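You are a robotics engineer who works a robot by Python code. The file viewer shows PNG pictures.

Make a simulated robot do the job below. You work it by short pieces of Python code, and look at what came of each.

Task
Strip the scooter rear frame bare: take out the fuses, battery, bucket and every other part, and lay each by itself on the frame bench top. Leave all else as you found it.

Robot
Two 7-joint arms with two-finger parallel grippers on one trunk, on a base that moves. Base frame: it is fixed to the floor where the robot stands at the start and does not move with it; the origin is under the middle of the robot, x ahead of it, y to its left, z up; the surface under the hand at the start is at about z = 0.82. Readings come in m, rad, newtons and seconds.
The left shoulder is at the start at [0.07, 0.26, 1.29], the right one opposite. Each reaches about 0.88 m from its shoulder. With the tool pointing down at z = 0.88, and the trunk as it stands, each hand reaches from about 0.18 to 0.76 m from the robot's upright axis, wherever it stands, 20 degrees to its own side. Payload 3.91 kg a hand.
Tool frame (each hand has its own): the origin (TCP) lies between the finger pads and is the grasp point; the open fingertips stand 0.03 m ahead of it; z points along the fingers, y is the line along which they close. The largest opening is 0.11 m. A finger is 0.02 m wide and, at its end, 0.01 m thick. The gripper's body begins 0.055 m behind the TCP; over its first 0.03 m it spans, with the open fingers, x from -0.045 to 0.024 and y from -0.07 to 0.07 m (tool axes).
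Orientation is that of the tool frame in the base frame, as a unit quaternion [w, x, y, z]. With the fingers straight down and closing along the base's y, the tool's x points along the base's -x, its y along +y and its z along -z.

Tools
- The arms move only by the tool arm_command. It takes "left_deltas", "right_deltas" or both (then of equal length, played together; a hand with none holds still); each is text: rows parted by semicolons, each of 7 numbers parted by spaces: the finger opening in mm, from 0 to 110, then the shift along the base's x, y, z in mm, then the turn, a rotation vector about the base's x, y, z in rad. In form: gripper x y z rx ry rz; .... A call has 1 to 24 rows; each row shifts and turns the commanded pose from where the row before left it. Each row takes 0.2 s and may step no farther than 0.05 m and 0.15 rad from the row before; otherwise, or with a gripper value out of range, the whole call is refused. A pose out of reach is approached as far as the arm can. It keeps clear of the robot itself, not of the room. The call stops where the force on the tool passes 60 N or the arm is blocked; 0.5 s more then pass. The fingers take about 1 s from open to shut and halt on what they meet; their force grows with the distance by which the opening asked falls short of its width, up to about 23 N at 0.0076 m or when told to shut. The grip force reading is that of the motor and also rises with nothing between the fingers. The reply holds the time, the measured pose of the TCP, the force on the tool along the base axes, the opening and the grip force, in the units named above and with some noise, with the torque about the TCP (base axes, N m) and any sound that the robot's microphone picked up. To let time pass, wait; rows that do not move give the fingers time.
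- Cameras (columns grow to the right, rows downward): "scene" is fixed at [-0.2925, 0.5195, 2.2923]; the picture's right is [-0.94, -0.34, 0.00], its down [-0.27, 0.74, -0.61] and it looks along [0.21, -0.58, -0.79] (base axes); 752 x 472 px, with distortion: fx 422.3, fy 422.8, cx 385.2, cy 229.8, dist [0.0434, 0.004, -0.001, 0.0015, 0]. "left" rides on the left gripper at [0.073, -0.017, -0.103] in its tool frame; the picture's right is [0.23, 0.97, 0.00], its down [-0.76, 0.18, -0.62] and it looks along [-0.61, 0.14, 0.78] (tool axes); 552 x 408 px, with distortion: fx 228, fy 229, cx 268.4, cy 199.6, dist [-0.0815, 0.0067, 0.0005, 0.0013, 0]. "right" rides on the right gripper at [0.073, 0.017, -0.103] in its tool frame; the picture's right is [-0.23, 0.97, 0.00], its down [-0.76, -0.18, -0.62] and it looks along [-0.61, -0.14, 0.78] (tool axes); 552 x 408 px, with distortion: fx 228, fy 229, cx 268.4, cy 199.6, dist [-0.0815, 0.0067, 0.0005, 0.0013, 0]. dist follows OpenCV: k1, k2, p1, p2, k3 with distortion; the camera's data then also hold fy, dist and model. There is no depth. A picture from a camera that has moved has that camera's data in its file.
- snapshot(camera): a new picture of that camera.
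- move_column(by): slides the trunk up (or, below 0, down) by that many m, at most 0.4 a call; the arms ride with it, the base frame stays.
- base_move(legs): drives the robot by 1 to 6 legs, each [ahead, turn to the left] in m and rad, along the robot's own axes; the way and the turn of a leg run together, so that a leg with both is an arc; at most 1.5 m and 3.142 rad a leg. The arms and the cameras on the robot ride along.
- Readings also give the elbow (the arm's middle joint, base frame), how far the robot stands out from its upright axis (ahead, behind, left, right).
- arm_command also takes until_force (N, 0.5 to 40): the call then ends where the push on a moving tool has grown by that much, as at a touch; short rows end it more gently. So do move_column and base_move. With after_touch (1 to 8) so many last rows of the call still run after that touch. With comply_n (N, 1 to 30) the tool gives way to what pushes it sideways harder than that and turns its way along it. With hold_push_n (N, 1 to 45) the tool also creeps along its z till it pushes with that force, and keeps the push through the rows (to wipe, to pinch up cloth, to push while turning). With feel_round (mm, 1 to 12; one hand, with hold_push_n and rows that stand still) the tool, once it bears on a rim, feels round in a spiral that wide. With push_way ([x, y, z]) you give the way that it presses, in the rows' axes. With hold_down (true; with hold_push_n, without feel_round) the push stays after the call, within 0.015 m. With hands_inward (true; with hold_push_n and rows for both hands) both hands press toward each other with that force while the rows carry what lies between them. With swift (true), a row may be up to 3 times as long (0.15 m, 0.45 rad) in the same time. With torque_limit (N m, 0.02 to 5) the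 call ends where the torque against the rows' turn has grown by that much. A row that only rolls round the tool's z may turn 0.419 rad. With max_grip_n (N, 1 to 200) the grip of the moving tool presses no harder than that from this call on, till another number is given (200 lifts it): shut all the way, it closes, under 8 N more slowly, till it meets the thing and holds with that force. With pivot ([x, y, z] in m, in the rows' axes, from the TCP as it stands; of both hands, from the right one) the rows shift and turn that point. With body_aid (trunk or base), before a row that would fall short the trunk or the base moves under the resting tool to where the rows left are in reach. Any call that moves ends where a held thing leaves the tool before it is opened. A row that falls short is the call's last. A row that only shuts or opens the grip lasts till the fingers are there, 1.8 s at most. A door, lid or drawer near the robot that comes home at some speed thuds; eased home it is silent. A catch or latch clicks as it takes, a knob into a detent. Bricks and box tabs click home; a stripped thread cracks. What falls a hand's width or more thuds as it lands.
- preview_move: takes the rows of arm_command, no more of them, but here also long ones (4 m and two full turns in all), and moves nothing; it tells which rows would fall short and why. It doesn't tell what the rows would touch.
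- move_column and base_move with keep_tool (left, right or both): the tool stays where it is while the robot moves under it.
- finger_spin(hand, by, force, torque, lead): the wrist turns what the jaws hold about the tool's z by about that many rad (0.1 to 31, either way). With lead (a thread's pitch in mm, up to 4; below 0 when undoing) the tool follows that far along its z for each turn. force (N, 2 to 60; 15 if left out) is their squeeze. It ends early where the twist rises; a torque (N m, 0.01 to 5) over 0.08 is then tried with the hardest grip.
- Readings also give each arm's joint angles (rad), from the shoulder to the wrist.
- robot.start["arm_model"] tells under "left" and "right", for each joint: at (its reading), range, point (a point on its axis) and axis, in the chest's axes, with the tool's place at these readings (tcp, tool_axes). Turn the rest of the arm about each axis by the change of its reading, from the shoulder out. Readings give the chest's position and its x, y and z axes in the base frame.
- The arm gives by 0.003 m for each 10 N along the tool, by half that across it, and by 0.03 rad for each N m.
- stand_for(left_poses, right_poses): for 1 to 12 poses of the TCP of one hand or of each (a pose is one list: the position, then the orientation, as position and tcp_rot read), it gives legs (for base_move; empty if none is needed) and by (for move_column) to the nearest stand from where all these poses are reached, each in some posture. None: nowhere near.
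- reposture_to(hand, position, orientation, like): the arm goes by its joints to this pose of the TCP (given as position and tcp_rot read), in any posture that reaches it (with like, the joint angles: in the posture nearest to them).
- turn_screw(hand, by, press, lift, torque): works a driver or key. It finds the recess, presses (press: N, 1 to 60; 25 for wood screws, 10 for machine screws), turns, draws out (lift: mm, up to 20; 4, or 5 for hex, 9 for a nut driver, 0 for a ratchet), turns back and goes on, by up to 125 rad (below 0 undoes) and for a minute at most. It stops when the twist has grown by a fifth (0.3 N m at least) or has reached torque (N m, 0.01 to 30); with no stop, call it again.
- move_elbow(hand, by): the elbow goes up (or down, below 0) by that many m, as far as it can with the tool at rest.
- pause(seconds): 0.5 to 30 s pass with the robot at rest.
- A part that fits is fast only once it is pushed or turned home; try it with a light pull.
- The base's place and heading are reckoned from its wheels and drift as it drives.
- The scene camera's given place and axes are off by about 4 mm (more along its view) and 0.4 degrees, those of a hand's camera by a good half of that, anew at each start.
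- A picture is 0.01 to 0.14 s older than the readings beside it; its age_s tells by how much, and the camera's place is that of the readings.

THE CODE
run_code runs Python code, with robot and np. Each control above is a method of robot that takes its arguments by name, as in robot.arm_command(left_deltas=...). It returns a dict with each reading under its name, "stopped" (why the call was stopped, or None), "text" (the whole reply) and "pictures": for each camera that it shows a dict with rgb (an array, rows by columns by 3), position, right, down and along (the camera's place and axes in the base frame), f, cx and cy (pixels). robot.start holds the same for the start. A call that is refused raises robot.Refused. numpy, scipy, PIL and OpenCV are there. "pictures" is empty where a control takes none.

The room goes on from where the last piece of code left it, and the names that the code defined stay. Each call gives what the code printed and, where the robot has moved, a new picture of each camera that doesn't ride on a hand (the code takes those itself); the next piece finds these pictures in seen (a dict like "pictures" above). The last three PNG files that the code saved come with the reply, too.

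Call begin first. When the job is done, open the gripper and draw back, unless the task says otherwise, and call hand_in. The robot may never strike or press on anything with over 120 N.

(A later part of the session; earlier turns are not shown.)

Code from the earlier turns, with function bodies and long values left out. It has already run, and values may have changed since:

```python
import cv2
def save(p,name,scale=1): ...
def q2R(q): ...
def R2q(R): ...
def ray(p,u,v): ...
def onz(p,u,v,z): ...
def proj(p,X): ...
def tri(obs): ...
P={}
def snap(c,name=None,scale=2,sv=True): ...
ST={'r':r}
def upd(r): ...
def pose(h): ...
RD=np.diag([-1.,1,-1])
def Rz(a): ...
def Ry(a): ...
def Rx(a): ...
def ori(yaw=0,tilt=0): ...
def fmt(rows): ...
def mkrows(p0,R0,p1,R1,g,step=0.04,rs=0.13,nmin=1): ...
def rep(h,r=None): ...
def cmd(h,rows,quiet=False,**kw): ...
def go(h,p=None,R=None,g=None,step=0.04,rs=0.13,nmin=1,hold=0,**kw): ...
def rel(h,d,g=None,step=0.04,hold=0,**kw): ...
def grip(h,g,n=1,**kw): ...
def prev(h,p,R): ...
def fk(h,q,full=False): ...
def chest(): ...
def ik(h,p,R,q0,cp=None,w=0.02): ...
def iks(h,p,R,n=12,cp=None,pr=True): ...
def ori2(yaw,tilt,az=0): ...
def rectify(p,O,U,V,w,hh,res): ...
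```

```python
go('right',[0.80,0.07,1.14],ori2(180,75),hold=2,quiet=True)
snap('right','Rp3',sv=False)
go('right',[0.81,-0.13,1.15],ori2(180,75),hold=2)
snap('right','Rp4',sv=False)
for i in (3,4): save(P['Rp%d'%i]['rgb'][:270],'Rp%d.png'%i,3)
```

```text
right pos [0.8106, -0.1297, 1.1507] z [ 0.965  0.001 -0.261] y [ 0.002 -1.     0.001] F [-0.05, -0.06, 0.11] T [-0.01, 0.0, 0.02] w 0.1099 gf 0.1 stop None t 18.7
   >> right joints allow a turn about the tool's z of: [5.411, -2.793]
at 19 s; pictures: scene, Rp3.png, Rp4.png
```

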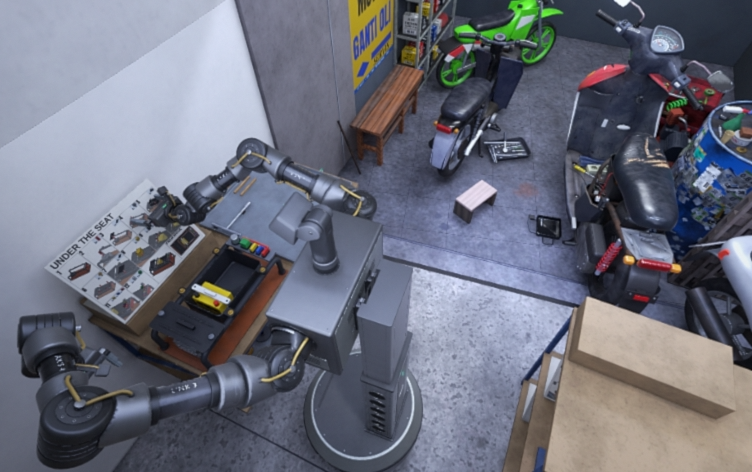

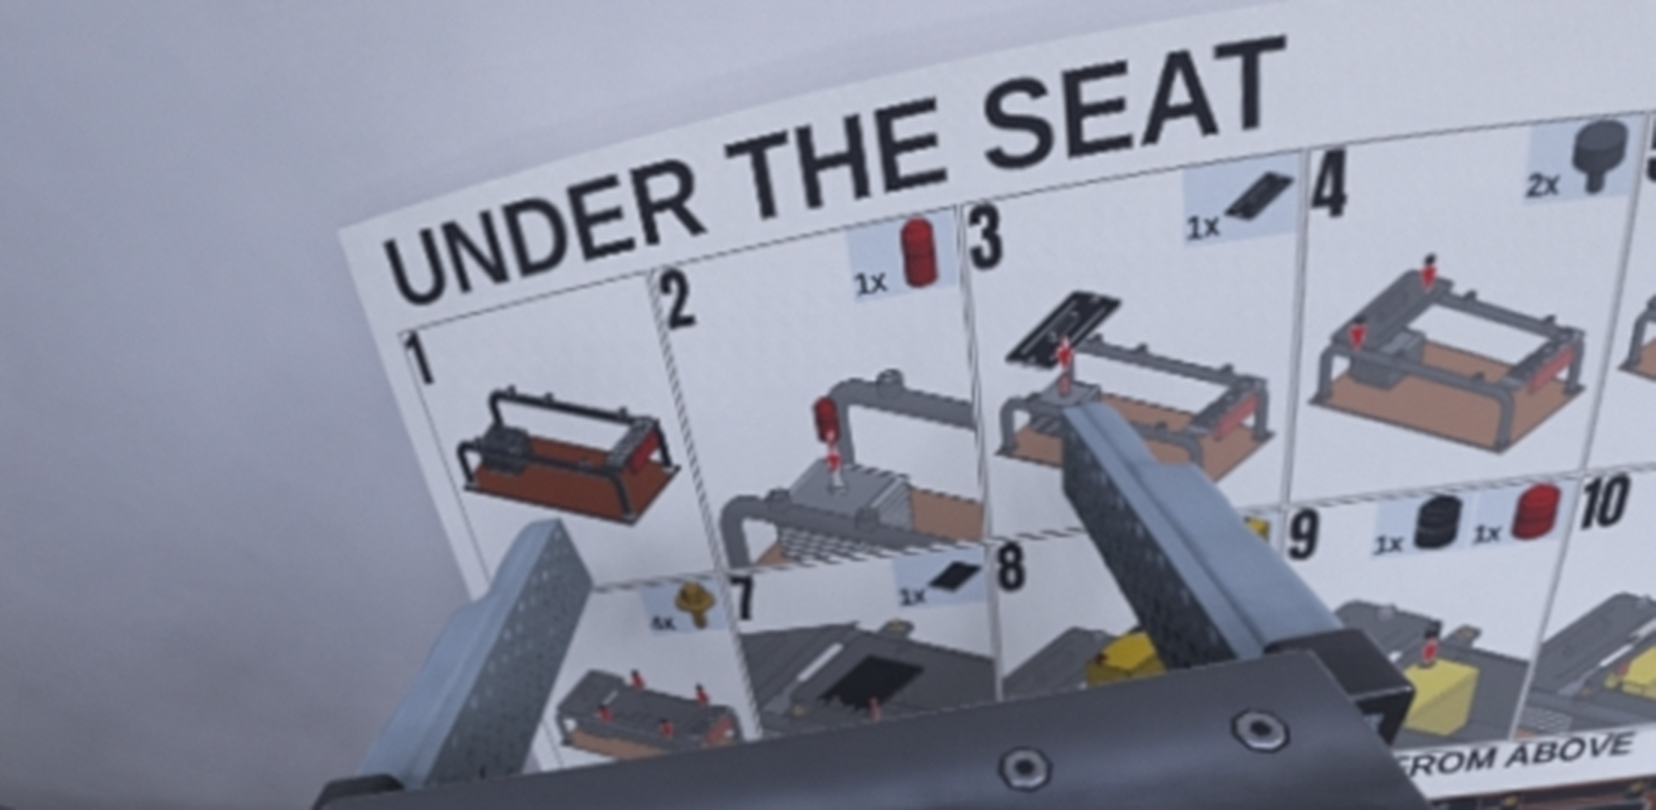

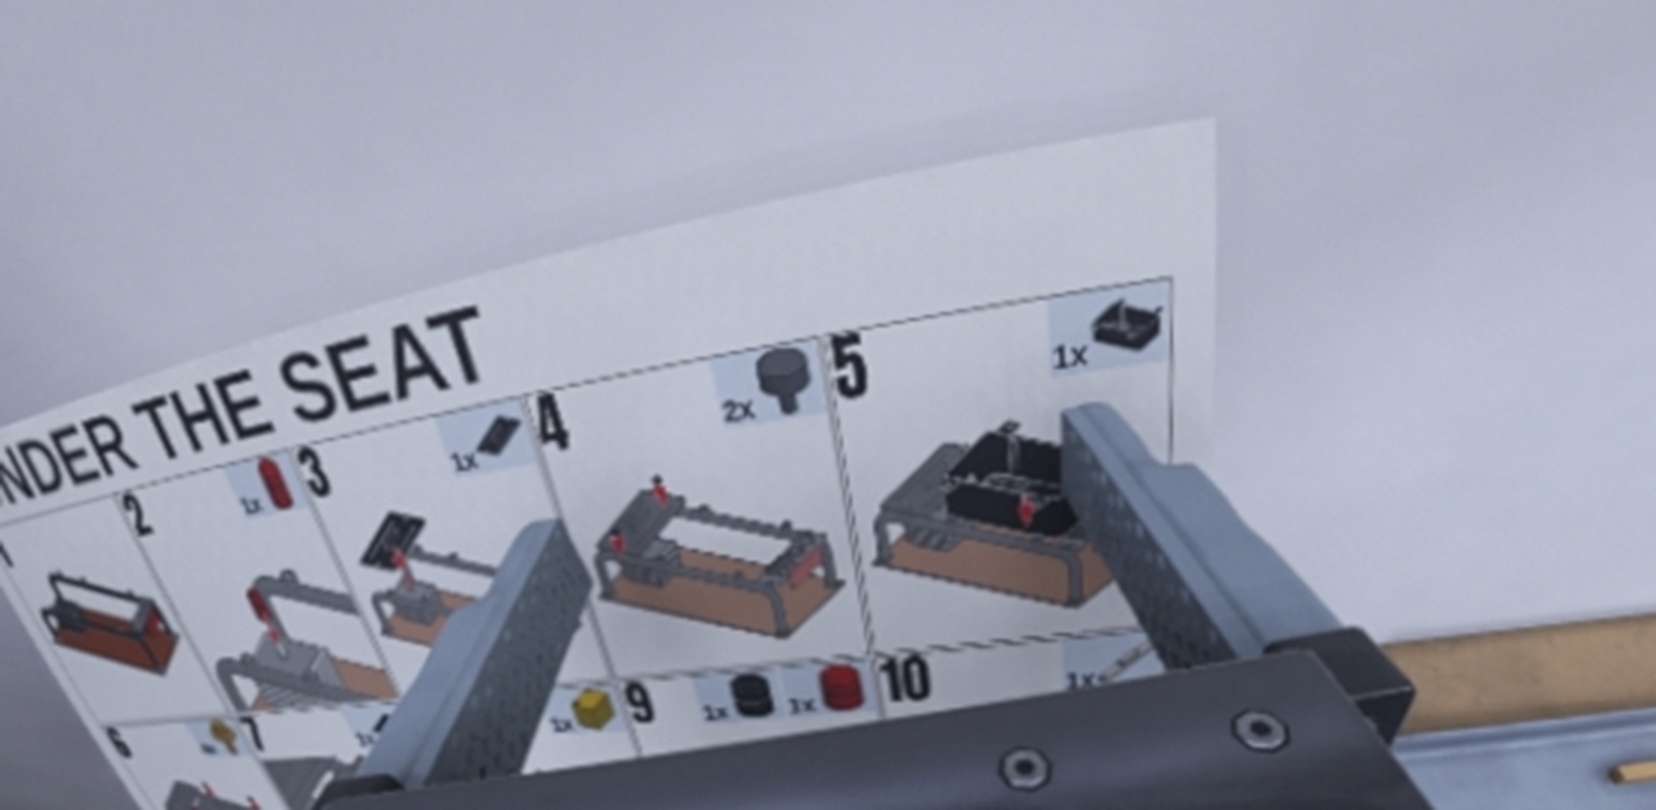

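```python
go('right',[0.66,-0.13,1.19],ori2(180,60),quiet=True)
for i,y in enumerate([-0.16,-0.03,0.10]):
    go('right',[0.50,y,1.13],ori2(180,25),hold=2)
    snap('right','F%d'%i,sv=False)
    save(P['F%d'%i]['rgb'][:290],'F%d.png'%i,3)
```

```text
right pos [0.5008, -0.1604, 1.1314] z [ 0.425 -0.003 -0.905] y [-0.004 -1.     0.001] F [-0.36, 0.07, -0.05] T [0.04, -0.02, 0.01] w 0.1099 gf 0.1 stop None t 23.1
   >> right joints allow a turn about the tool's z of: [2.793, -3.142]
right pos [0.4981, -0.0301, 1.1293] z [ 0.424  0.005 -0.906] y [ 0.005 -1.    -0.003] F [0.24, 0.27, -0.18] T [0.02, 0.03, 0.02] w 0.1099 gf 0.2 stop None t 24.9
   >> right joints allow a turn about the tool's z of: [2.618, -3.491]
right pos [0.5019, 0.0997, 1.1307] z [ 0.418  0.002 -0.908] y [ 0.002 -1.    -0.002] F [0.22, 0.11, 0.16] T [-0.02, 0.04, -0.03] w 0.1099 gf 0.0 stop None t 26.6
   >> right joints allow a turn about the tool's z of: [2.618, -1.047]
at 27 s; pictures: scene, F0.png, F1.png, F2.png
```

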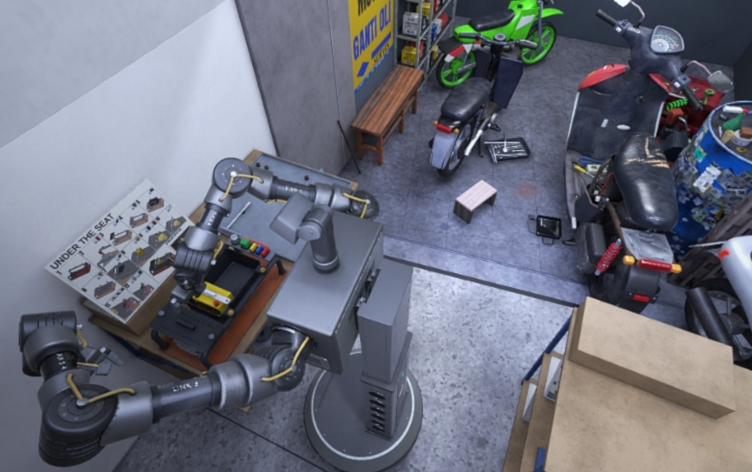

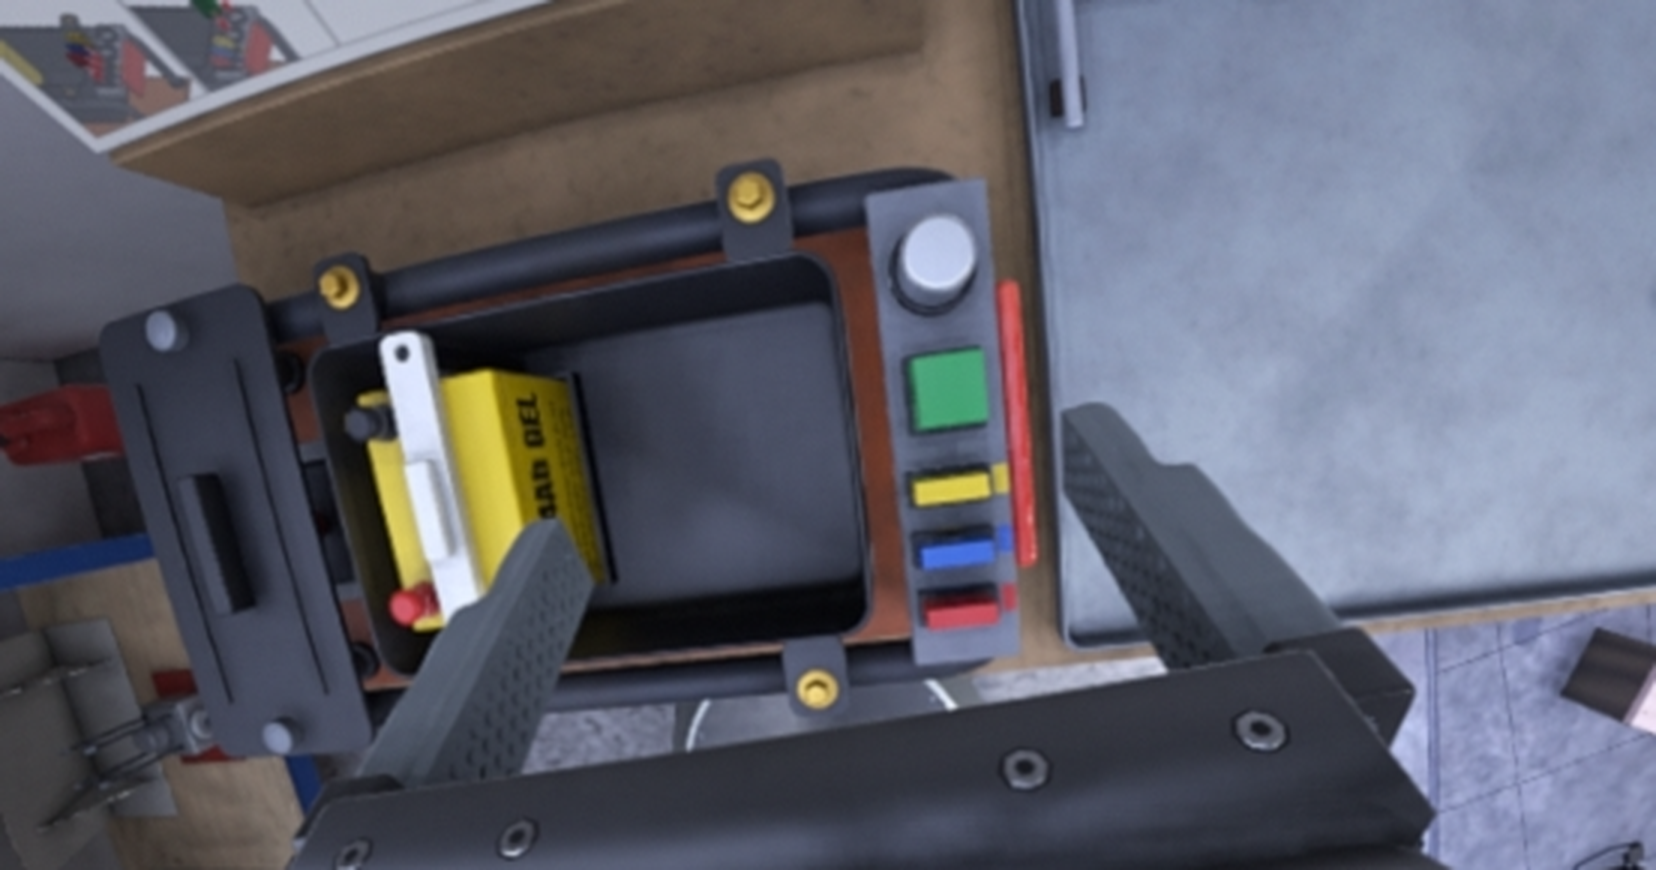

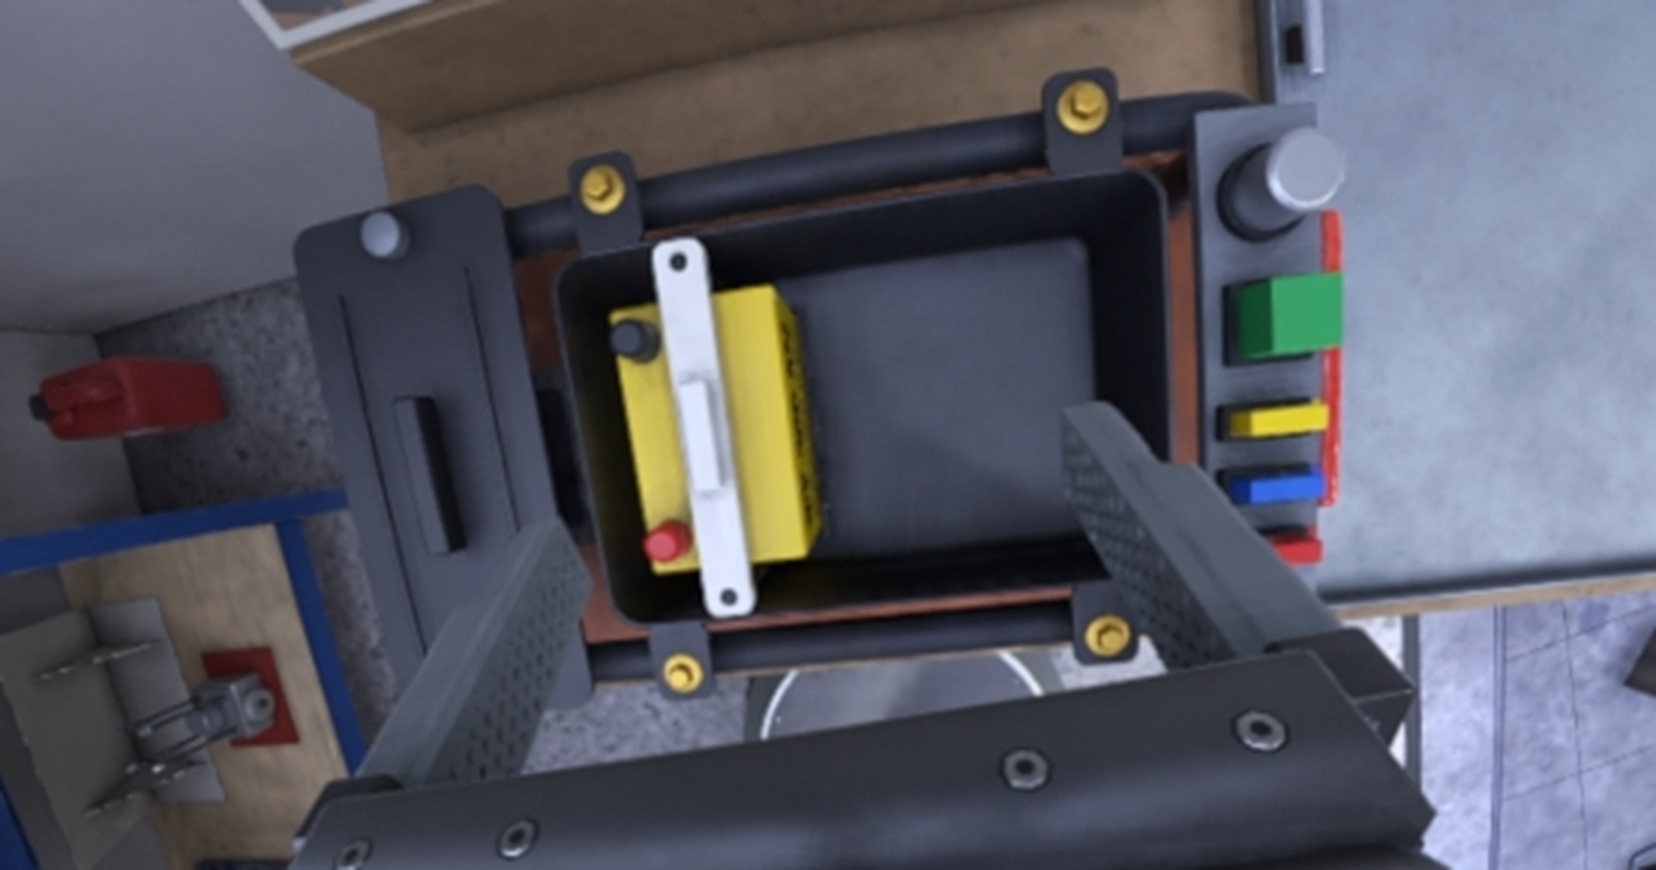

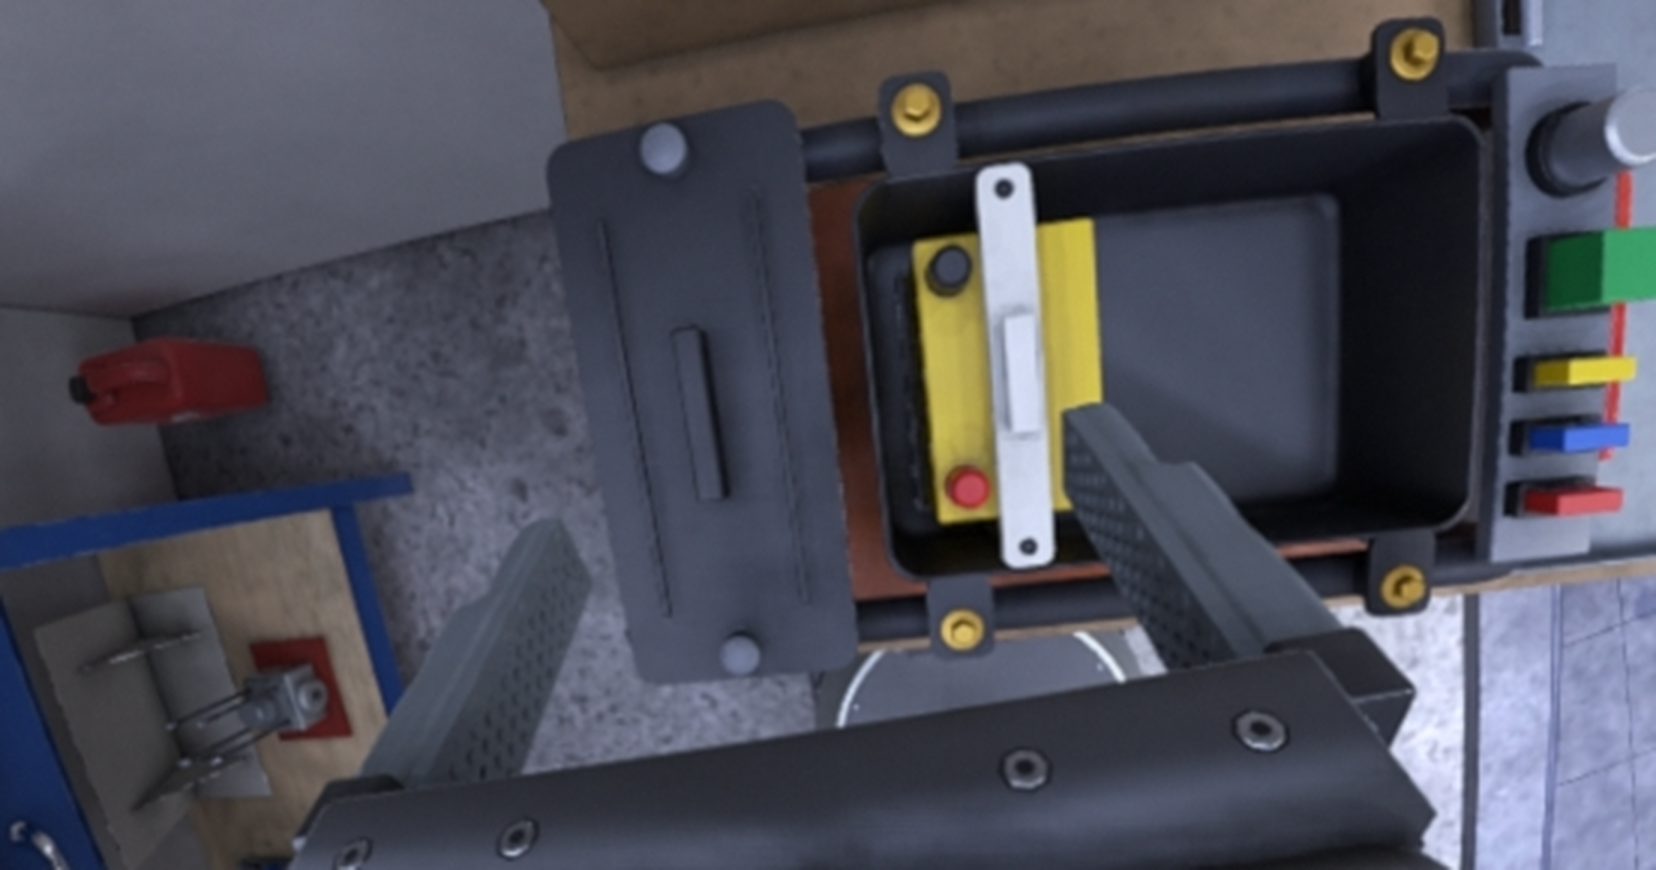

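```python
def T(*obs,s=3):
    return tri([(P[n],(u+.5)/s-.5,(v+.5)/s-.5) for n,u,v in obs])
L={}
def TT(name,*obs,s=3):
    X,e=T(*obs,s=s); L[name]=X; print(name,X,[list(map(float,x)) for x in e])
TT('bFR',('F0',750,192),('F1',1084,101),('F2',1421,46))
TT('bFL',('F0',335,284),('F1',599,184),('F2',917,103))
TT('bNR',('F0',817,690),('F1',1111,635),('F2',1409,586))
TT('bNL',('F1',679,674),('F2',962,630))
TT('flasher',('F0',938,252),('F1',1306,167))
TT('green',('F0',949,388),('F1',1307,312))
TT('fy',('F0',952,489),('F1',1290,418),('F2',1601,369))
TT('fb',('F0',957,553),('F1',1287,488),('F2',1596,436))
TT('fr',('F0',962,614),('F2',1591,499))
TT('capK',('F0',361,424),('F1',627,338),('F2',951,265))
TT('capR',('F0',406,606),('F1',662,544),('F2',968,487))
TT('strapF',('F0',402,352),('F1',678,261),('F2',1004,188))
TT('strapN',('F1',729,597),('F2',1028,546))
TT('strapRibF',('F0',417,462),('F1',696,382),('F2',1019,316))
TT('strapRibN',('F0',434,558),('F1',707,487),('F2',1026,430))
TT('clipF',('F0',162,331),('F1',379,234),('F2',663,147))
TT('clipN',('F0',278,738),('F2',740,655))
TT('covRibF',('F0',190,479),('F1',406,399),('F2',685,329))
TT('covRibN',('F0',229,612),('F1',441,553),('F2',710,499))
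TT('batFR',('F0',490,370),('F1',772,286),('F2',1092,219))
TT('batFL',('F0',359,394),('F1',611,313),('F2',914,242))
TT('batNL',('F0',414,630),('F1',653,574),('F2',939,523))
TT('batNR',('F1',808,556),('F2',1108,508))
TT('bucket floor FR',('F0',828,304),('F1',1083,240),('F2',1335,197))
TT('bucket rim at tab FR-l',('F0',727,262),('F1',1052,172),('F2',1380,120))
TT('bucket rim at tab NL-l',('F1',650,624),('F2',929,579))
TT('plate FL',('F0',866,197),('F1',1196,114),('F2',1507,70))
TT('plate NL',('F0',915,664),('F2',1491,561))
TT('plate FR',('F0',985,179),('F1',1314,102),('F2',1615,65))
for i,(x,y) in enumerate([(0.52,-0.35),(0.62,-0.45),(0.55,-0.62)]):
    go('right',[x,y,1.10],ori2(180,30),hold=2)
    snap('right','T%d'%i,sv=False)
    save(P['T%d'%i]['rgb'][:290],'T%d.png'%i,3)
```

```text
bFR [ 0.626  -0.1469  0.9627] [[-0.7, -0.4], [1.2, 0.1], [-0.8, 0.4]]
bFL [0.6403 0.0446 0.9635] [[-0.6, -0.3], [0.8, 0.3], [-0.4, 0.1]]
bNR [ 0.4161 -0.1309  0.963 ] [[-0.3, -0.3], [0.6, 0.2], [-0.4, 0.2]]
bNL [0.4328 0.0611 0.9681] [[0.0, 0.1], [-0.1, -0.1]]
flasher [ 0.5824 -0.2132  0.9826] [[-0.1, -0.7], [-0.0, 0.7]]
green [ 0.5331 -0.2087  0.9828] [[-0.0, -0.2], [-0.0, 0.2]]
fy [ 0.4951 -0.2041  0.9753] [[-0.2, -0.5], [0.3, 0.4], [-0.1, 0.1]]
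fb [ 0.4689 -0.2016  0.9756] [[-0.3, -0.2], [0.7, -0.1], [-0.4, 0.3]]
fr [ 0.4437 -0.1998  0.9768] [[-0.1, -0.4], [0.1, 0.4]]
capK [0.5768 0.0439 0.9739] [[-0.9, -0.5], [1.1, 0.2], [-0.5, 0.4]]
capR [0.4927 0.0507 0.9731] [[-0.6, -0.3], [0.9, -0.0], [-0.4, 0.4]]
strapF [0.6022 0.0184 0.9667] [[-0.5, -0.1], [0.9, 0.3], [-0.5, -0.2]]
strapN [0.4642 0.0293 0.9699] [[-0.0, 0.0], [-0.0, -0.0]]
strapRibF [0.5539 0.0212 0.9735] [[-0.2, -0.2], [0.2, 0.3], [-0.1, -0.2]]
strapRibN [0.5115 0.0254 0.9764] [[-0.4, -0.3], [0.6, 0.7], [-0.3, -0.4]]
clipF [0.6469 0.144  0.9679] [[-0.9, -0.4], [1.2, 0.2], [-0.4, 0.2]]
clipN [0.4373 0.1598 0.9666] [[-0.0, -0.3], [-0.0, 0.3]]
covRibF [0.5766 0.15   0.9722] [[-0.8, -0.7], [1.0, 0.5], [-0.2, 0.4]]
covRibN [0.5085 0.1561 0.971 ] [[-0.6, -0.2], [0.9, 0.1], [-0.4, 0.2]]
batFR [ 0.5863 -0.0157  0.957 ] [[-0.4, -0.1], [0.7, 0.1], [-0.4, -0.0]]
batFL [0.5925 0.0543 0.9559] [[-0.5, 0.2], [0.9, -0.2], [-0.5, -0.1]]
batNL [0.4783 0.0635 0.9575] [[-0.7, -0.2], [1.1, 0.0], [-0.6, 0.2]]
batNR [ 0.4732 -0.0071  0.961 ] [[0.1, 0.7], [-0.1, -0.7]]
bucket floor FR [ 0.5927 -0.1662  0.8731] [[-0.2, -0.1], [0.4, 0.3], [-0.2, -0.2]]
bucket rim at tab FR-l [ 0.6035 -0.1315  0.9583] [[-0.4, -0.5], [0.5, 1.0], [-0.3, -0.4]]
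bucket rim at tab NL-l [0.4563 0.0712 0.9614] [[0.0, 0.3], [-0.1, -0.4]]
plate FL [ 0.6169 -0.1924  0.9506] [[-0.3, -0.5], [0.3, 0.5], [-0.2, 0.0]]
plate NL [ 0.4169 -0.177   0.9529] [[-0.0, -0.2], [0.1, 0.2]]
plate FR [ 0.6136 -0.2405  0.9496] [[-0.5, -0.8], [0.8, 0.6], [-0.6, 0.1]]
right pos [0.5189, -0.3509, 1.1002] z [ 0.5   -0.001 -0.866] y [-0.002 -1.    -0.001] F [0.25, -0.14, 0.41] T [0.01, 0.02, -0.02] w 0.1099 gf 0.1 stop None t 29.9
   >> right joints allow a turn about the tool's z of: [3.316, -2.618]
right pos [0.6208, -0.4483, 1.1001] z [ 0.5   -0.002 -0.866] y [-0.002 -1.     0.001] F [0.26, -0.04, -0.27] T [0.01, 0.02, 0.03] w 0.1099 gf 0.1 stop None t 31.6
   >> right joints allow a turn about the tool's z of: [4.014, -2.094]
right pos [0.5513, -0.6208, 1.0997] z [ 0.5    0.001 -0.866] y [ 0.004 -1.     0.001] F [-0.3, -0.39, -0.29] T [0.01, 0.0, 0.03] w 0.1099 gf 0.1 stop None t 33.3
   >> right joints allow a turn about the tool's z of: [4.363, -1.571]
at 33 s; pictures: scene, T0.png, T1.png, T2.png
```

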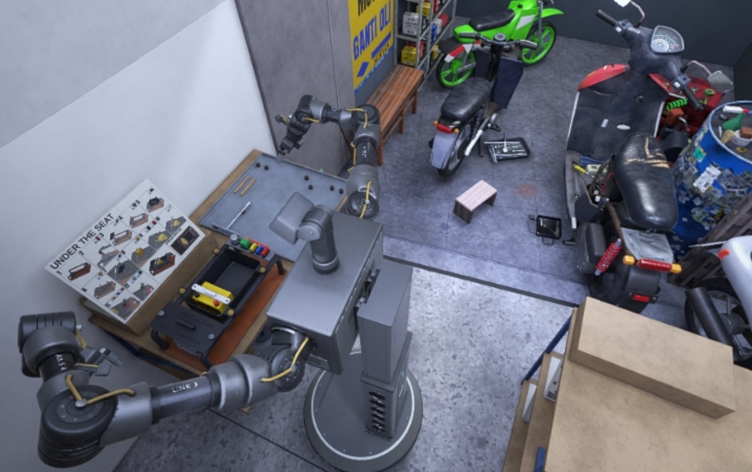

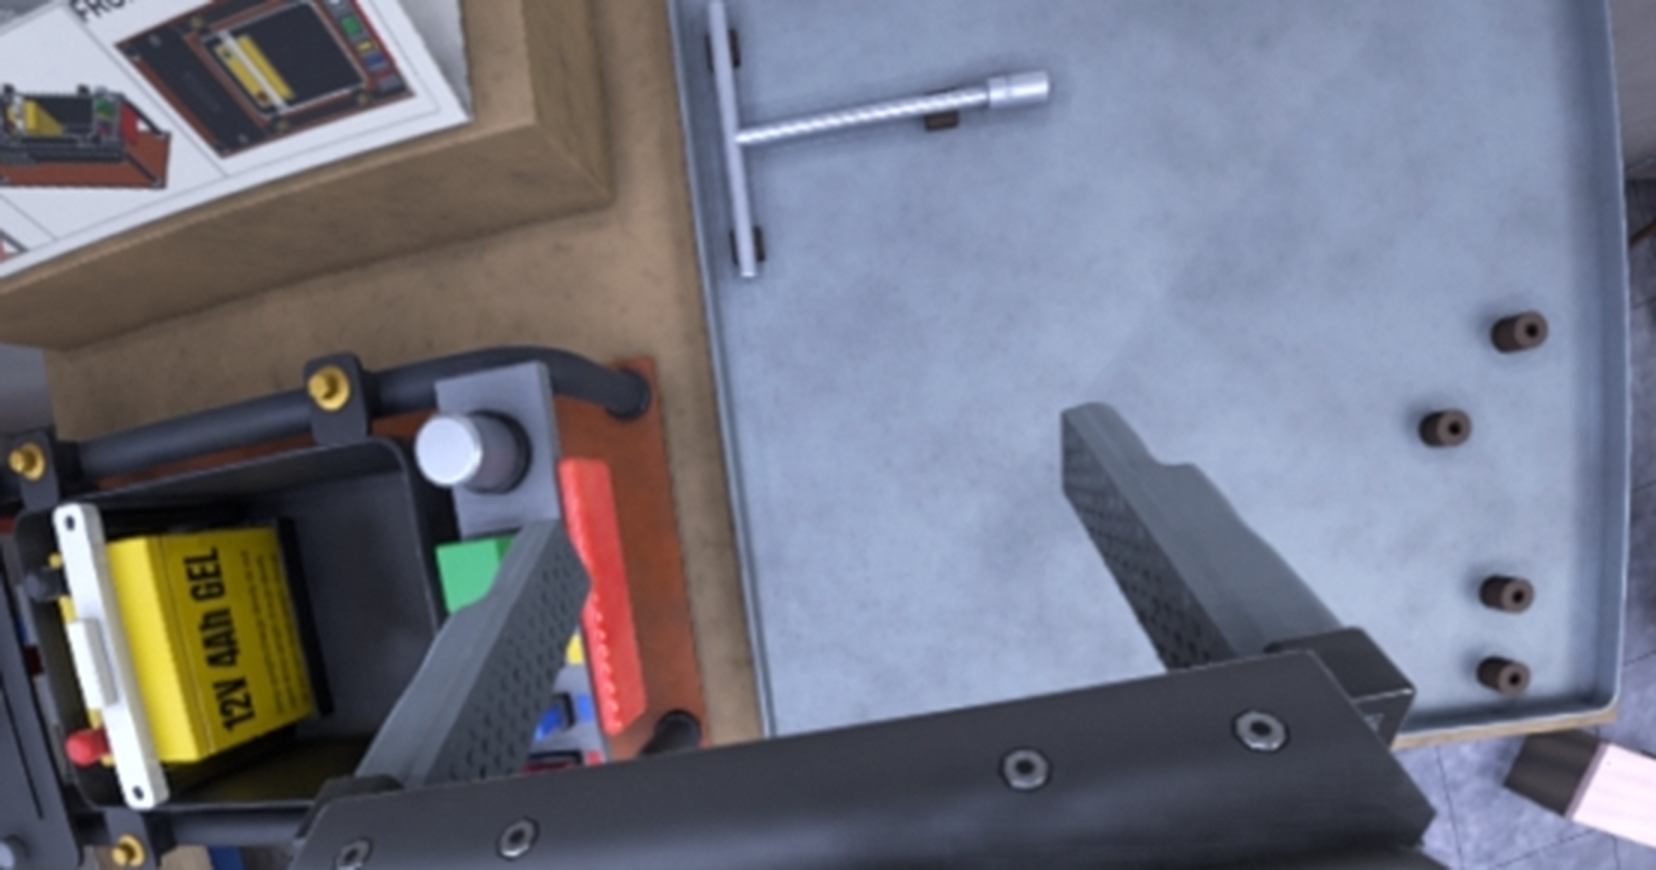

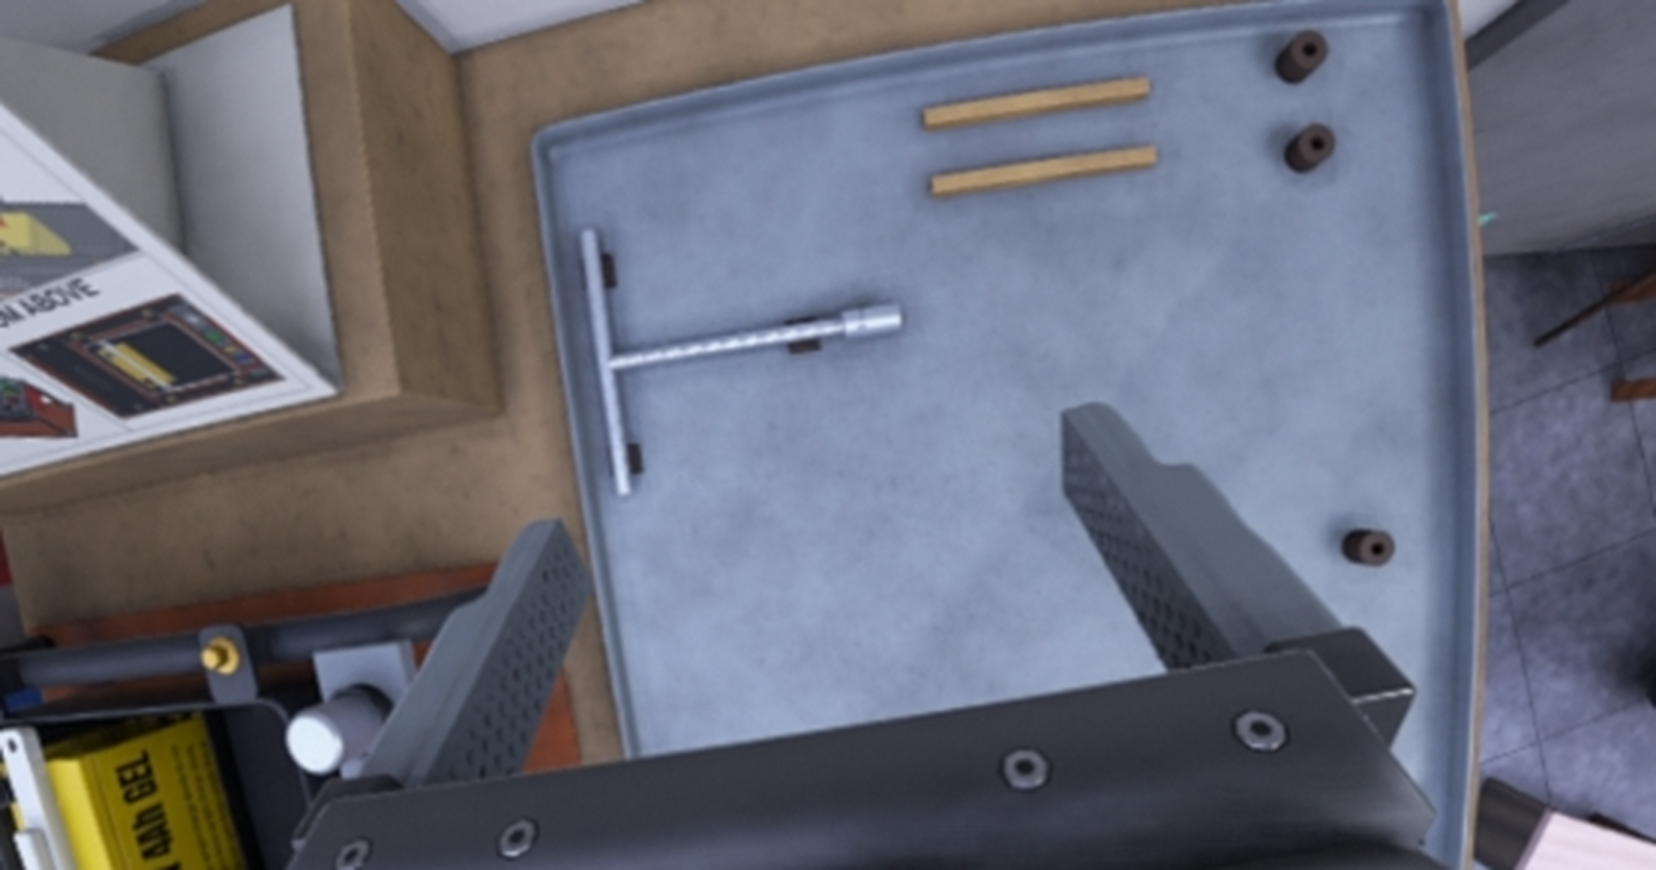

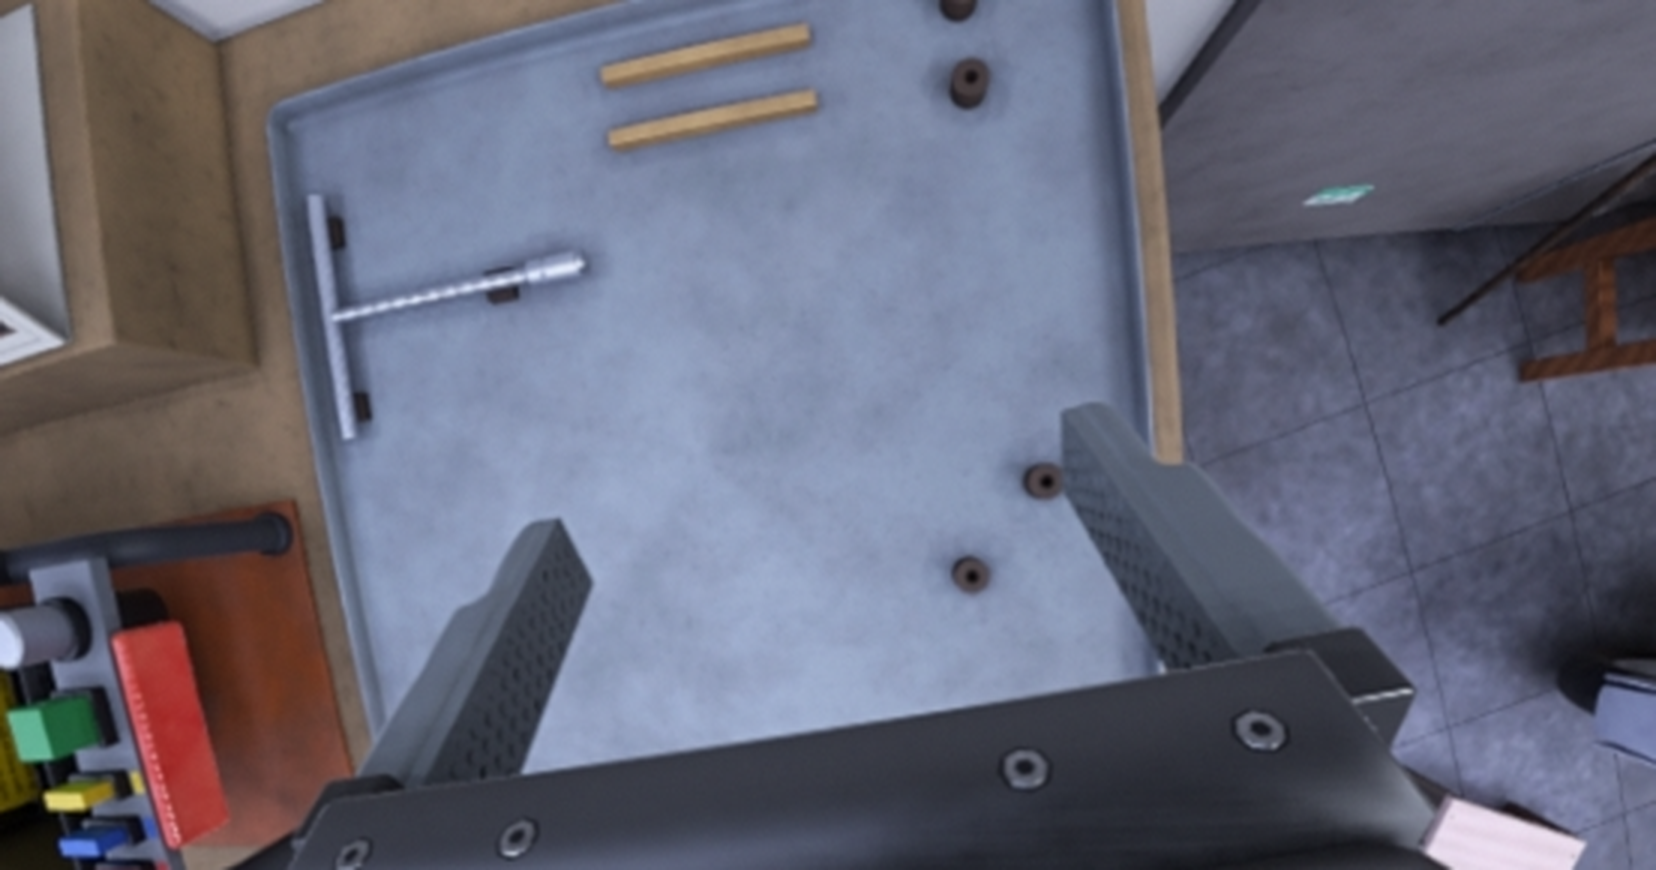

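```python
TT('Tbar far',('T0',716,2),('T1',589,230),('T2',316,196))
TT('Tbar near',('T0',749,276),('T1',625,493),('T2',349,438))
TT('Tjunc',('T0',732,139),('T1',606,363),('T2',331,319))
TT('Tsock end',('T0',1049,86),('T1',901,317),('T2',582,263))
TT('Tsock start',('T0',989,95),('T1',843,324),('T2',527,272))
TT('stick1 L',('T1',924,113),('T2',602,70))
TT('stick1 R',('T1',1148,83),('T2',809,30))
TT('stick2 L',('T1',932,182),('T2',610,135))
TT('stick2 R',('T1',1156,151),('T2',816,95))
TT('bush2',('T1',1318,144),('T2',971,76))
TT('bush3',('T0',1531,330),('T1',1376,548),('T2',1046,481))
TT('bush4',('T0',1455,428),('T2',972,576))
TT('tray FL',('T1',536,135),('T2',270,110))
TT('stand corner',('T0',611,200),('T1',499,412),('T2',258,365))
TT('base plate FR',('T0',652,356),('T2',295,500))
def o3(n,u,v,z,s=3): return onz(P[n],(u+.5)/s-.5,(v+.5)/s-.5,z)
print('bush1',o3('T1',1310,49,0.84)); print('bush5',o3('T0',1518,595,0.84)); print('bush6',o3('T0',1515,679,0.84))
print('tray NR',o3('T0',1615,705,0.83),'FR',o3('T1',1445,0,0.83),'NL',o3('F0',1065,645,0.83))
def ortho(n,z,x0,x1,y0,y1,res=0.0005):
    # up = +x, right = -y
    return rectify(P[n],[x1,y1,z],[0,-1,0],[-1,0,0],y1-y0,x1-x0,res)
def grid(im,x1,y1,res,st=0.05):
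    im=im.copy()
    for x in np.arange(np.floor(x1/st)*st,x1-im.shape[0]*res,-st):
        v=int(round((x1-x)/res)); cv2.line(im,(0,v),(12,v),(255,0,0),1); cv2.putText(im,'%.3f'%x,(14,v+4),0,0.45,(255,0,0),1)
        for y in np.arange(np.floor(y1/st)*st,y1-im.shape[1]*res,-st):
            u=int(round((y1-y)/res)); cv2.drawMarker(im,(u,v),(255,0,0),0,7,1)
    for y in np.arange(np.floor(y1/st)*st,y1-im.shape[1]*res,-st):
        u=int(round((y1-y)/res)); cv2.putText(im,'%.3f'%y,(u-22,14),0,0.45,(255,0,0),1)
    return im
save(grid(ortho('T0',0.822,0.3,1.0,-0.9,-0.15,0.0007),1.0,-0.15,0.0007),'o.png')
```

```text
Tbar far [ 0.8124 -0.3296  0.8363] [[0.1, -0.0], [-0.2, -0.0], [0.1, -0.0]]
Tbar near [ 0.6622 -0.3171  0.8377] [[0.0, -0.5], [-0.3, 0.2], [0.4, 0.2]]
Tjunc [ 0.7366 -0.323   0.837 ] [[0.0, -0.3], [-0.2, 0.4], [0.2, -0.1]]
Tsock end [ 0.7231 -0.4924  0.8367] [[-0.4, -0.7], [0.4, 0.0], [0.1, 0.5]]
Tsock start [ 0.725  -0.4605  0.8401] [[-0.4, -1.4], [0.1, 0.4], [0.5, 0.7]]
stick1 L [ 0.8281 -0.525   0.8325] [[0.0, -0.3], [-0.0, 0.2]]
stick1 R [ 0.8175 -0.6435  0.8317] [[-0.1, 0.1], [0.0, -0.2]]
stick2 L [ 0.7913 -0.5222  0.8321] [[0.0, -0.2], [-0.0, 0.2]]
stick2 R [ 0.7811 -0.6404  0.833 ] [[-0.1, 0.1], [0.0, -0.2]]
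bush2 [ 0.7669 -0.7215  0.84  ] [[0.0, -0.1], [-0.0, 0.1]]
bush3 [ 0.551  -0.7244  0.8401] [[-0.3, -0.7], [0.0, 0.6], [0.3, 0.1]]
bush4 [ 0.5063 -0.6767  0.8391] [[-0.2, -0.5], [0.1, 0.5]]
tray FL [ 0.8704 -0.3125  0.8422] [[-0.0, -0.3], [0.0, 0.3]]
stand corner [ 0.7304 -0.2432  0.8206] [[-0.1, 0.2], [0.5, -0.6], [-0.3, 0.3]]
base plate FR [ 0.6371 -0.2482  0.8207] [[-0.1, -0.2], [0.1, 0.2]]
bush1 [ 0.8158 -0.7263  0.84  ]
bush5 [ 0.4078 -0.7056  0.84  ]
bush6 [ 0.3594 -0.7021  0.84  ]
tray NR [ 0.3259 -0.7749  0.83  ] FR [ 0.8354 -0.8127  0.83  ] NL [ 0.3689 -0.2719  0.83  ]
at 33 s; pictures: o.png
```

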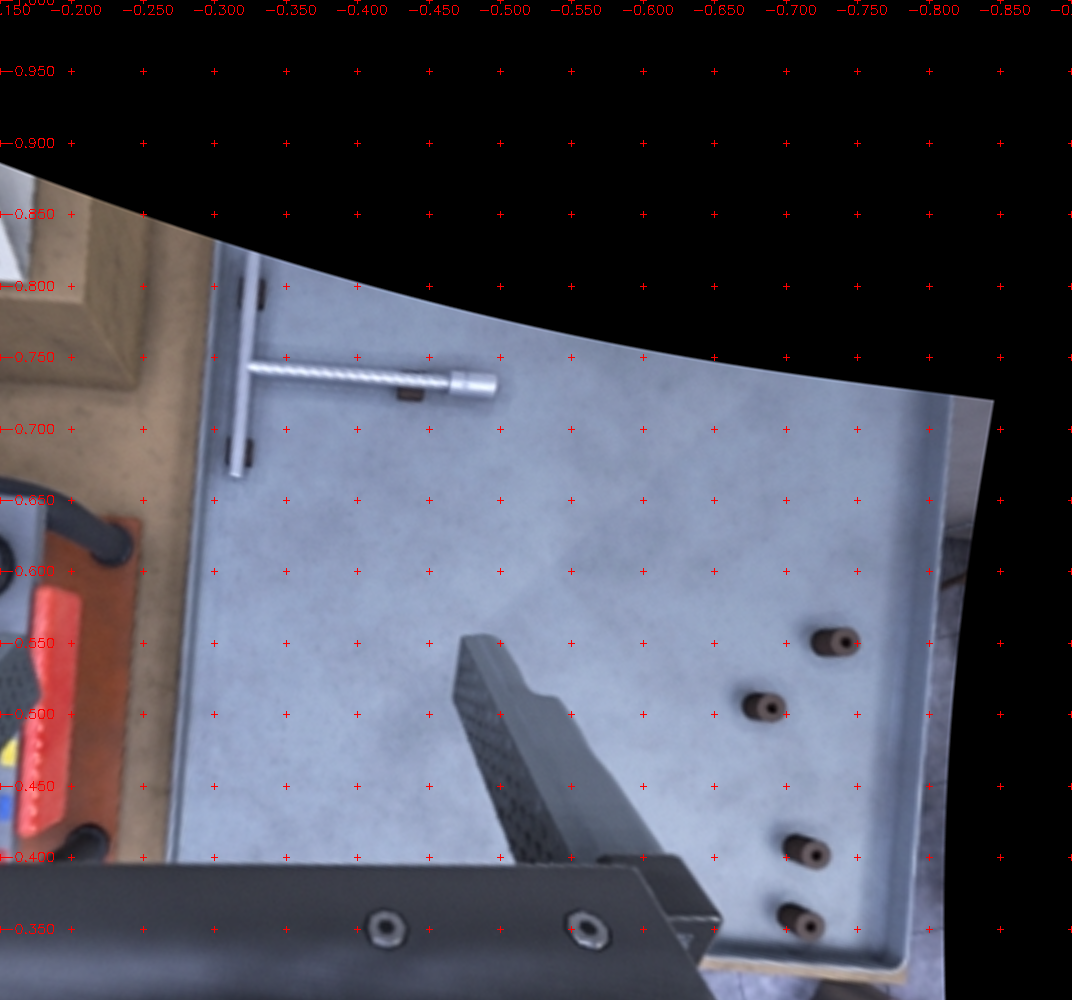

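```python
BF={'o':np.array([0.5286,-0.043]),'a':-4.7}
def W(u,v,z):
    c,s_=np.cos(np.radians(BF['a'])),np.sin(np.radians(BF['a']))
    return np.array([BF['o'][0]+c*u-s_*v,BF['o'][1]+s_*u+c*v,z])
def UV(X):
    c,s_=np.cos(np.radians(BF['a'])),np.sin(np.radians(BF['a'])); d=np.array(X[:2])-BF['o']
    return np.array([c*d[0]+s_*d[1],-s_*d[0]+c*d[1],X[2] if len(X)>2 else 0])
for k,X in L.items(): print(k,np.round(UV(X),4))
print('edge',UV(o3('F0',1100,657,0.82)),UV(o3('F1',1500,603,0.82)),UV(o3('F2',1000,640,0.82)))
def ik_at(h,base,hd,cz,p,R,q0):
    old=ST['r']; r=dict(old); r['chest position']=[base[0],base[1],cz]; r['chest axes']=Rz(hd).T.tolist(); ST['r']=r
    try: out=ik(h,p,R,q0)
    finally: ST['r']=old
    return out
B=W(-0.46,-0.13,0); hd=25
q0=[1.8,0.3,-2.1,1.6,-1.1,0.2,-0.2]
for cz in (1.29,1.2):
  print(cz)
  for n,(u,v,z) in dict(fuse=(-0.07,-0.163,0.99),bNR=(-0.105,-0.096,0.99),bFL=(0.105,0.096,0.99),clipF=(0.105,0.197,0.99),clipFup=(0.105,0.197,1.05),pad=(0,0.07,0.91),t1=(0.3,-0.35,0.86),t2=(0.2,-0.68,0.86),t3=(-0.1,-0.7,0.86),t4=(0,-0.31,0.86),t5=(-0.1,-0.3,0.86),t6=(0.32,-0.52,0.86),up=(0,-0.3,1.15)).items():
    q,e,m,el=ik_at('right',B,hd,cz,W(u,v,z),ori(175),q0); print(' ',n,np.round(q,2),'e %.3f m %.2f'%(e,m),np.round(el,2))
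```

```text
bFR [ 0.1056 -0.0956  0.9627]
bFL [0.1041 0.0964 0.9635]
bNR [-0.1049 -0.0969  0.963 ]
bNL [-0.104   0.0959  0.9681]
flasher [ 0.0676 -0.1652  0.9826]
green [ 0.0181 -0.1648  0.9828]
fy [-0.0202 -0.1633  0.9753]
fb [-0.0465 -0.163   0.9756]
fr [-0.0718 -0.1633  0.9768]
capK [0.0409 0.0906 0.9739]
capR [-0.0435  0.0904  0.9731]
strapF [0.0683 0.0672 0.9667]
strapN [-0.0701  0.0668  0.9699]
strapRibF [0.02   0.066  0.9735]
strapRibN [-0.0226  0.0668  0.9764]
clipF [0.1026 0.1961 0.9679]
clipN [-0.1076  0.1947  0.9666]
covRibF [0.032  0.1963 0.9722]
covRibN [-0.0364  0.1968  0.971 ]
batFR [0.0553 0.032  0.957 ]
batFL [0.0557 0.1022 0.9559]
batNL [-0.0589  0.1021  0.9575]
batNR [-0.0582  0.0312  0.961 ]
bucket floor FR [ 0.0739 -0.1175  0.8731]
bucket rim at tab FR-l [ 0.0819 -0.0821  0.9583]
bucket rim at tab NL-l [-0.0815  0.1079  0.9614]
plate FL [ 0.1002 -0.1417  0.9506]
plate NL [-0.1003 -0.1427  0.9529]
plate FR [ 0.1009 -0.1899  0.9496]
Tbar far [ 0.3063 -0.2623  0.8363]
Tbar near [ 0.1556 -0.2623  0.8377]
Tjunc [ 0.2303 -0.262   0.837 ]
Tsock end [ 0.2306 -0.432   0.8367]
Tsock start [ 0.23   -0.4     0.8401]
stick1 L [ 0.338  -0.4559  0.8325]
stick1 R [ 0.3372 -0.5748  0.8317]
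stick2 L [ 0.301  -0.4561  0.8321]
stick2 R [ 0.3006 -0.5747  0.833 ]
bush2 [ 0.2931 -0.6567  0.84  ]
bush3 [ 0.0782 -0.6773  0.8401]
bush4 [ 0.0297 -0.6334  0.8391]
tray FL [ 0.3627 -0.2406  0.8422]
stand corner [ 0.2176 -0.183   0.8206]
base plate FR [ 0.125  -0.1956  0.8207]
edge [-0.1543 -0.2659  0.82  ] [-0.1563 -0.3949  0.82  ] [-0.1598  0.0571  0.82  ]
1.29
  fuse [ 2.05  0.27 -2.57  2.51 -0.66 -0.28  0.81] e 0.032 m 0.00 [ 0.58 -0.28  1.44]
  bNR [ 1.84  0.21 -2.12  2.46 -1.05 -0.19  1.08] e 0.000 m 0.05 [ 0.59 -0.24  1.38]
  bFL [ 1.74  0.04 -2.11  1.22 -1.12  0.34  0.16] e 0.000 m 0.35 [ 0.57 -0.17  1.34]
  clipF [ 1.68 -0.37 -2.55  0.62 -0.91  0.85  0.19] e 0.001 m 0.02 [ 0.48 -0.06  1.3 ]
  clipFup [ 1.81 -0.35 -2.51  0.69 -0.95  0.9   0.19] e 0.001 m 0.05 [ 0.48 -0.06  1.35]
  pad [ 1.59  0.07 -2.05  1.57 -1.1   0.02  0.45] e 0.000 m 0.37 [ 0.58 -0.18  1.28]
  t1 [ 1.36  0.83 -1.89  0.84 -1.11  0.2  -0.96] e 0.000 m 0.36 [ 0.59 -0.46  1.22]
  t2 [ 1.05  1.31 -1.73  0.69 -1.01  0.4  -1.54] e 0.000 m 0.45 [ 0.48 -0.62  1.22]
  t3 [ 0.97  1.97 -2.2   1.79 -0.37  0.01 -1.3 ] e 0.000 m 0.36 [ 0.28 -0.71  1.34]
  t4 [ 1.24  1.13 -1.89  2.23 -1.13 -0.48 -0.04] e 0.000 m 0.29 [ 0.53 -0.57  1.22]
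  t5 [ 1.26  0.93 -2.16  2.49 -1.14 -0.77  0.39] e 0.001 m 0.03 [ 0.56 -0.5   1.2 ]
  t6 [ 1.3   0.84 -2.42  0.39 -0.78  0.81 -1.05] e 0.001 m 0.14 [ 0.57 -0.48  1.2 ]
  up [ 2.73  0.97 -2.57  2.51 -1.15  0.41  0.27] e 0.091 m 0.00 [ 0.46 -0.57  1.49]
1.2
  fuse [ 2.38  0.29 -2.57  2.51 -0.57  0.1   0.78] e 0.185 m 0.00 [ 0.52 -0.31  1.45]
  bNR [ 2.38  0.07 -2.42  2.51 -0.51  0.03  1.04] e 0.007 m 0.00 [ 0.49 -0.23  1.46]
  bFL [ 1.94  0.03 -2.16  1.28 -1.12  0.51  0.21] e 0.000 m 0.35 [ 0.55 -0.18  1.32]
  clipF [ 1.87 -0.35 -2.53  0.72 -0.94  0.95  0.2 ] e 0.001 m 0.04 [ 0.48 -0.06  1.28]
  clipFup [ 1.97 -0.37 -2.57  0.69 -0.97  1.08  0.17] e 0.003 m 0.00 [ 0.47 -0.06  1.31]
  pad [ 1.82  0.07 -2.06  1.7  -1.08  0.19  0.56] e 0.000 m 0.39 [ 0.57 -0.19  1.28]
  t1 [ 1.63  0.9  -2.06  1.06 -1.19  0.25 -0.85] e 0.000 m 0.27 [ 0.58 -0.49  1.2 ]
  t2 [ 1.45  1.44 -1.82  0.83 -1.28  0.23 -1.62] e 0.000 m 0.18 [ 0.46 -0.64  1.18]
  t3 [ 0.56  2.12 -1.85  1.94 -0.32  0.11 -1.24] e 0.001 m 0.44 [ 0.29 -0.69  1.34]
  t4 [ 1.7   1.15 -2.12  2.43 -1.24 -0.29  0.17] e 0.000 m 0.08 [ 0.54 -0.57  1.21]
  t5 [ 1.81  0.89 -2.57  2.51 -0.87 -0.37  0.3 ] e 0.448 m 0.00 [ 0.58 -0.49  1.23]
  t6 [ 1.55  0.94 -2.27  0.53 -1.15  0.59 -1.32] e 0.001 m 0.30 [ 0.58 -0.5   1.18]
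  up [ 2.8   1.02 -2.2   2.46 -1.44  0.72  0.24] e 0.000 m 0.02 [ 0.45 -0.58  1.4 ]
at 33 s; pictures: none, as the robot has not moved
```

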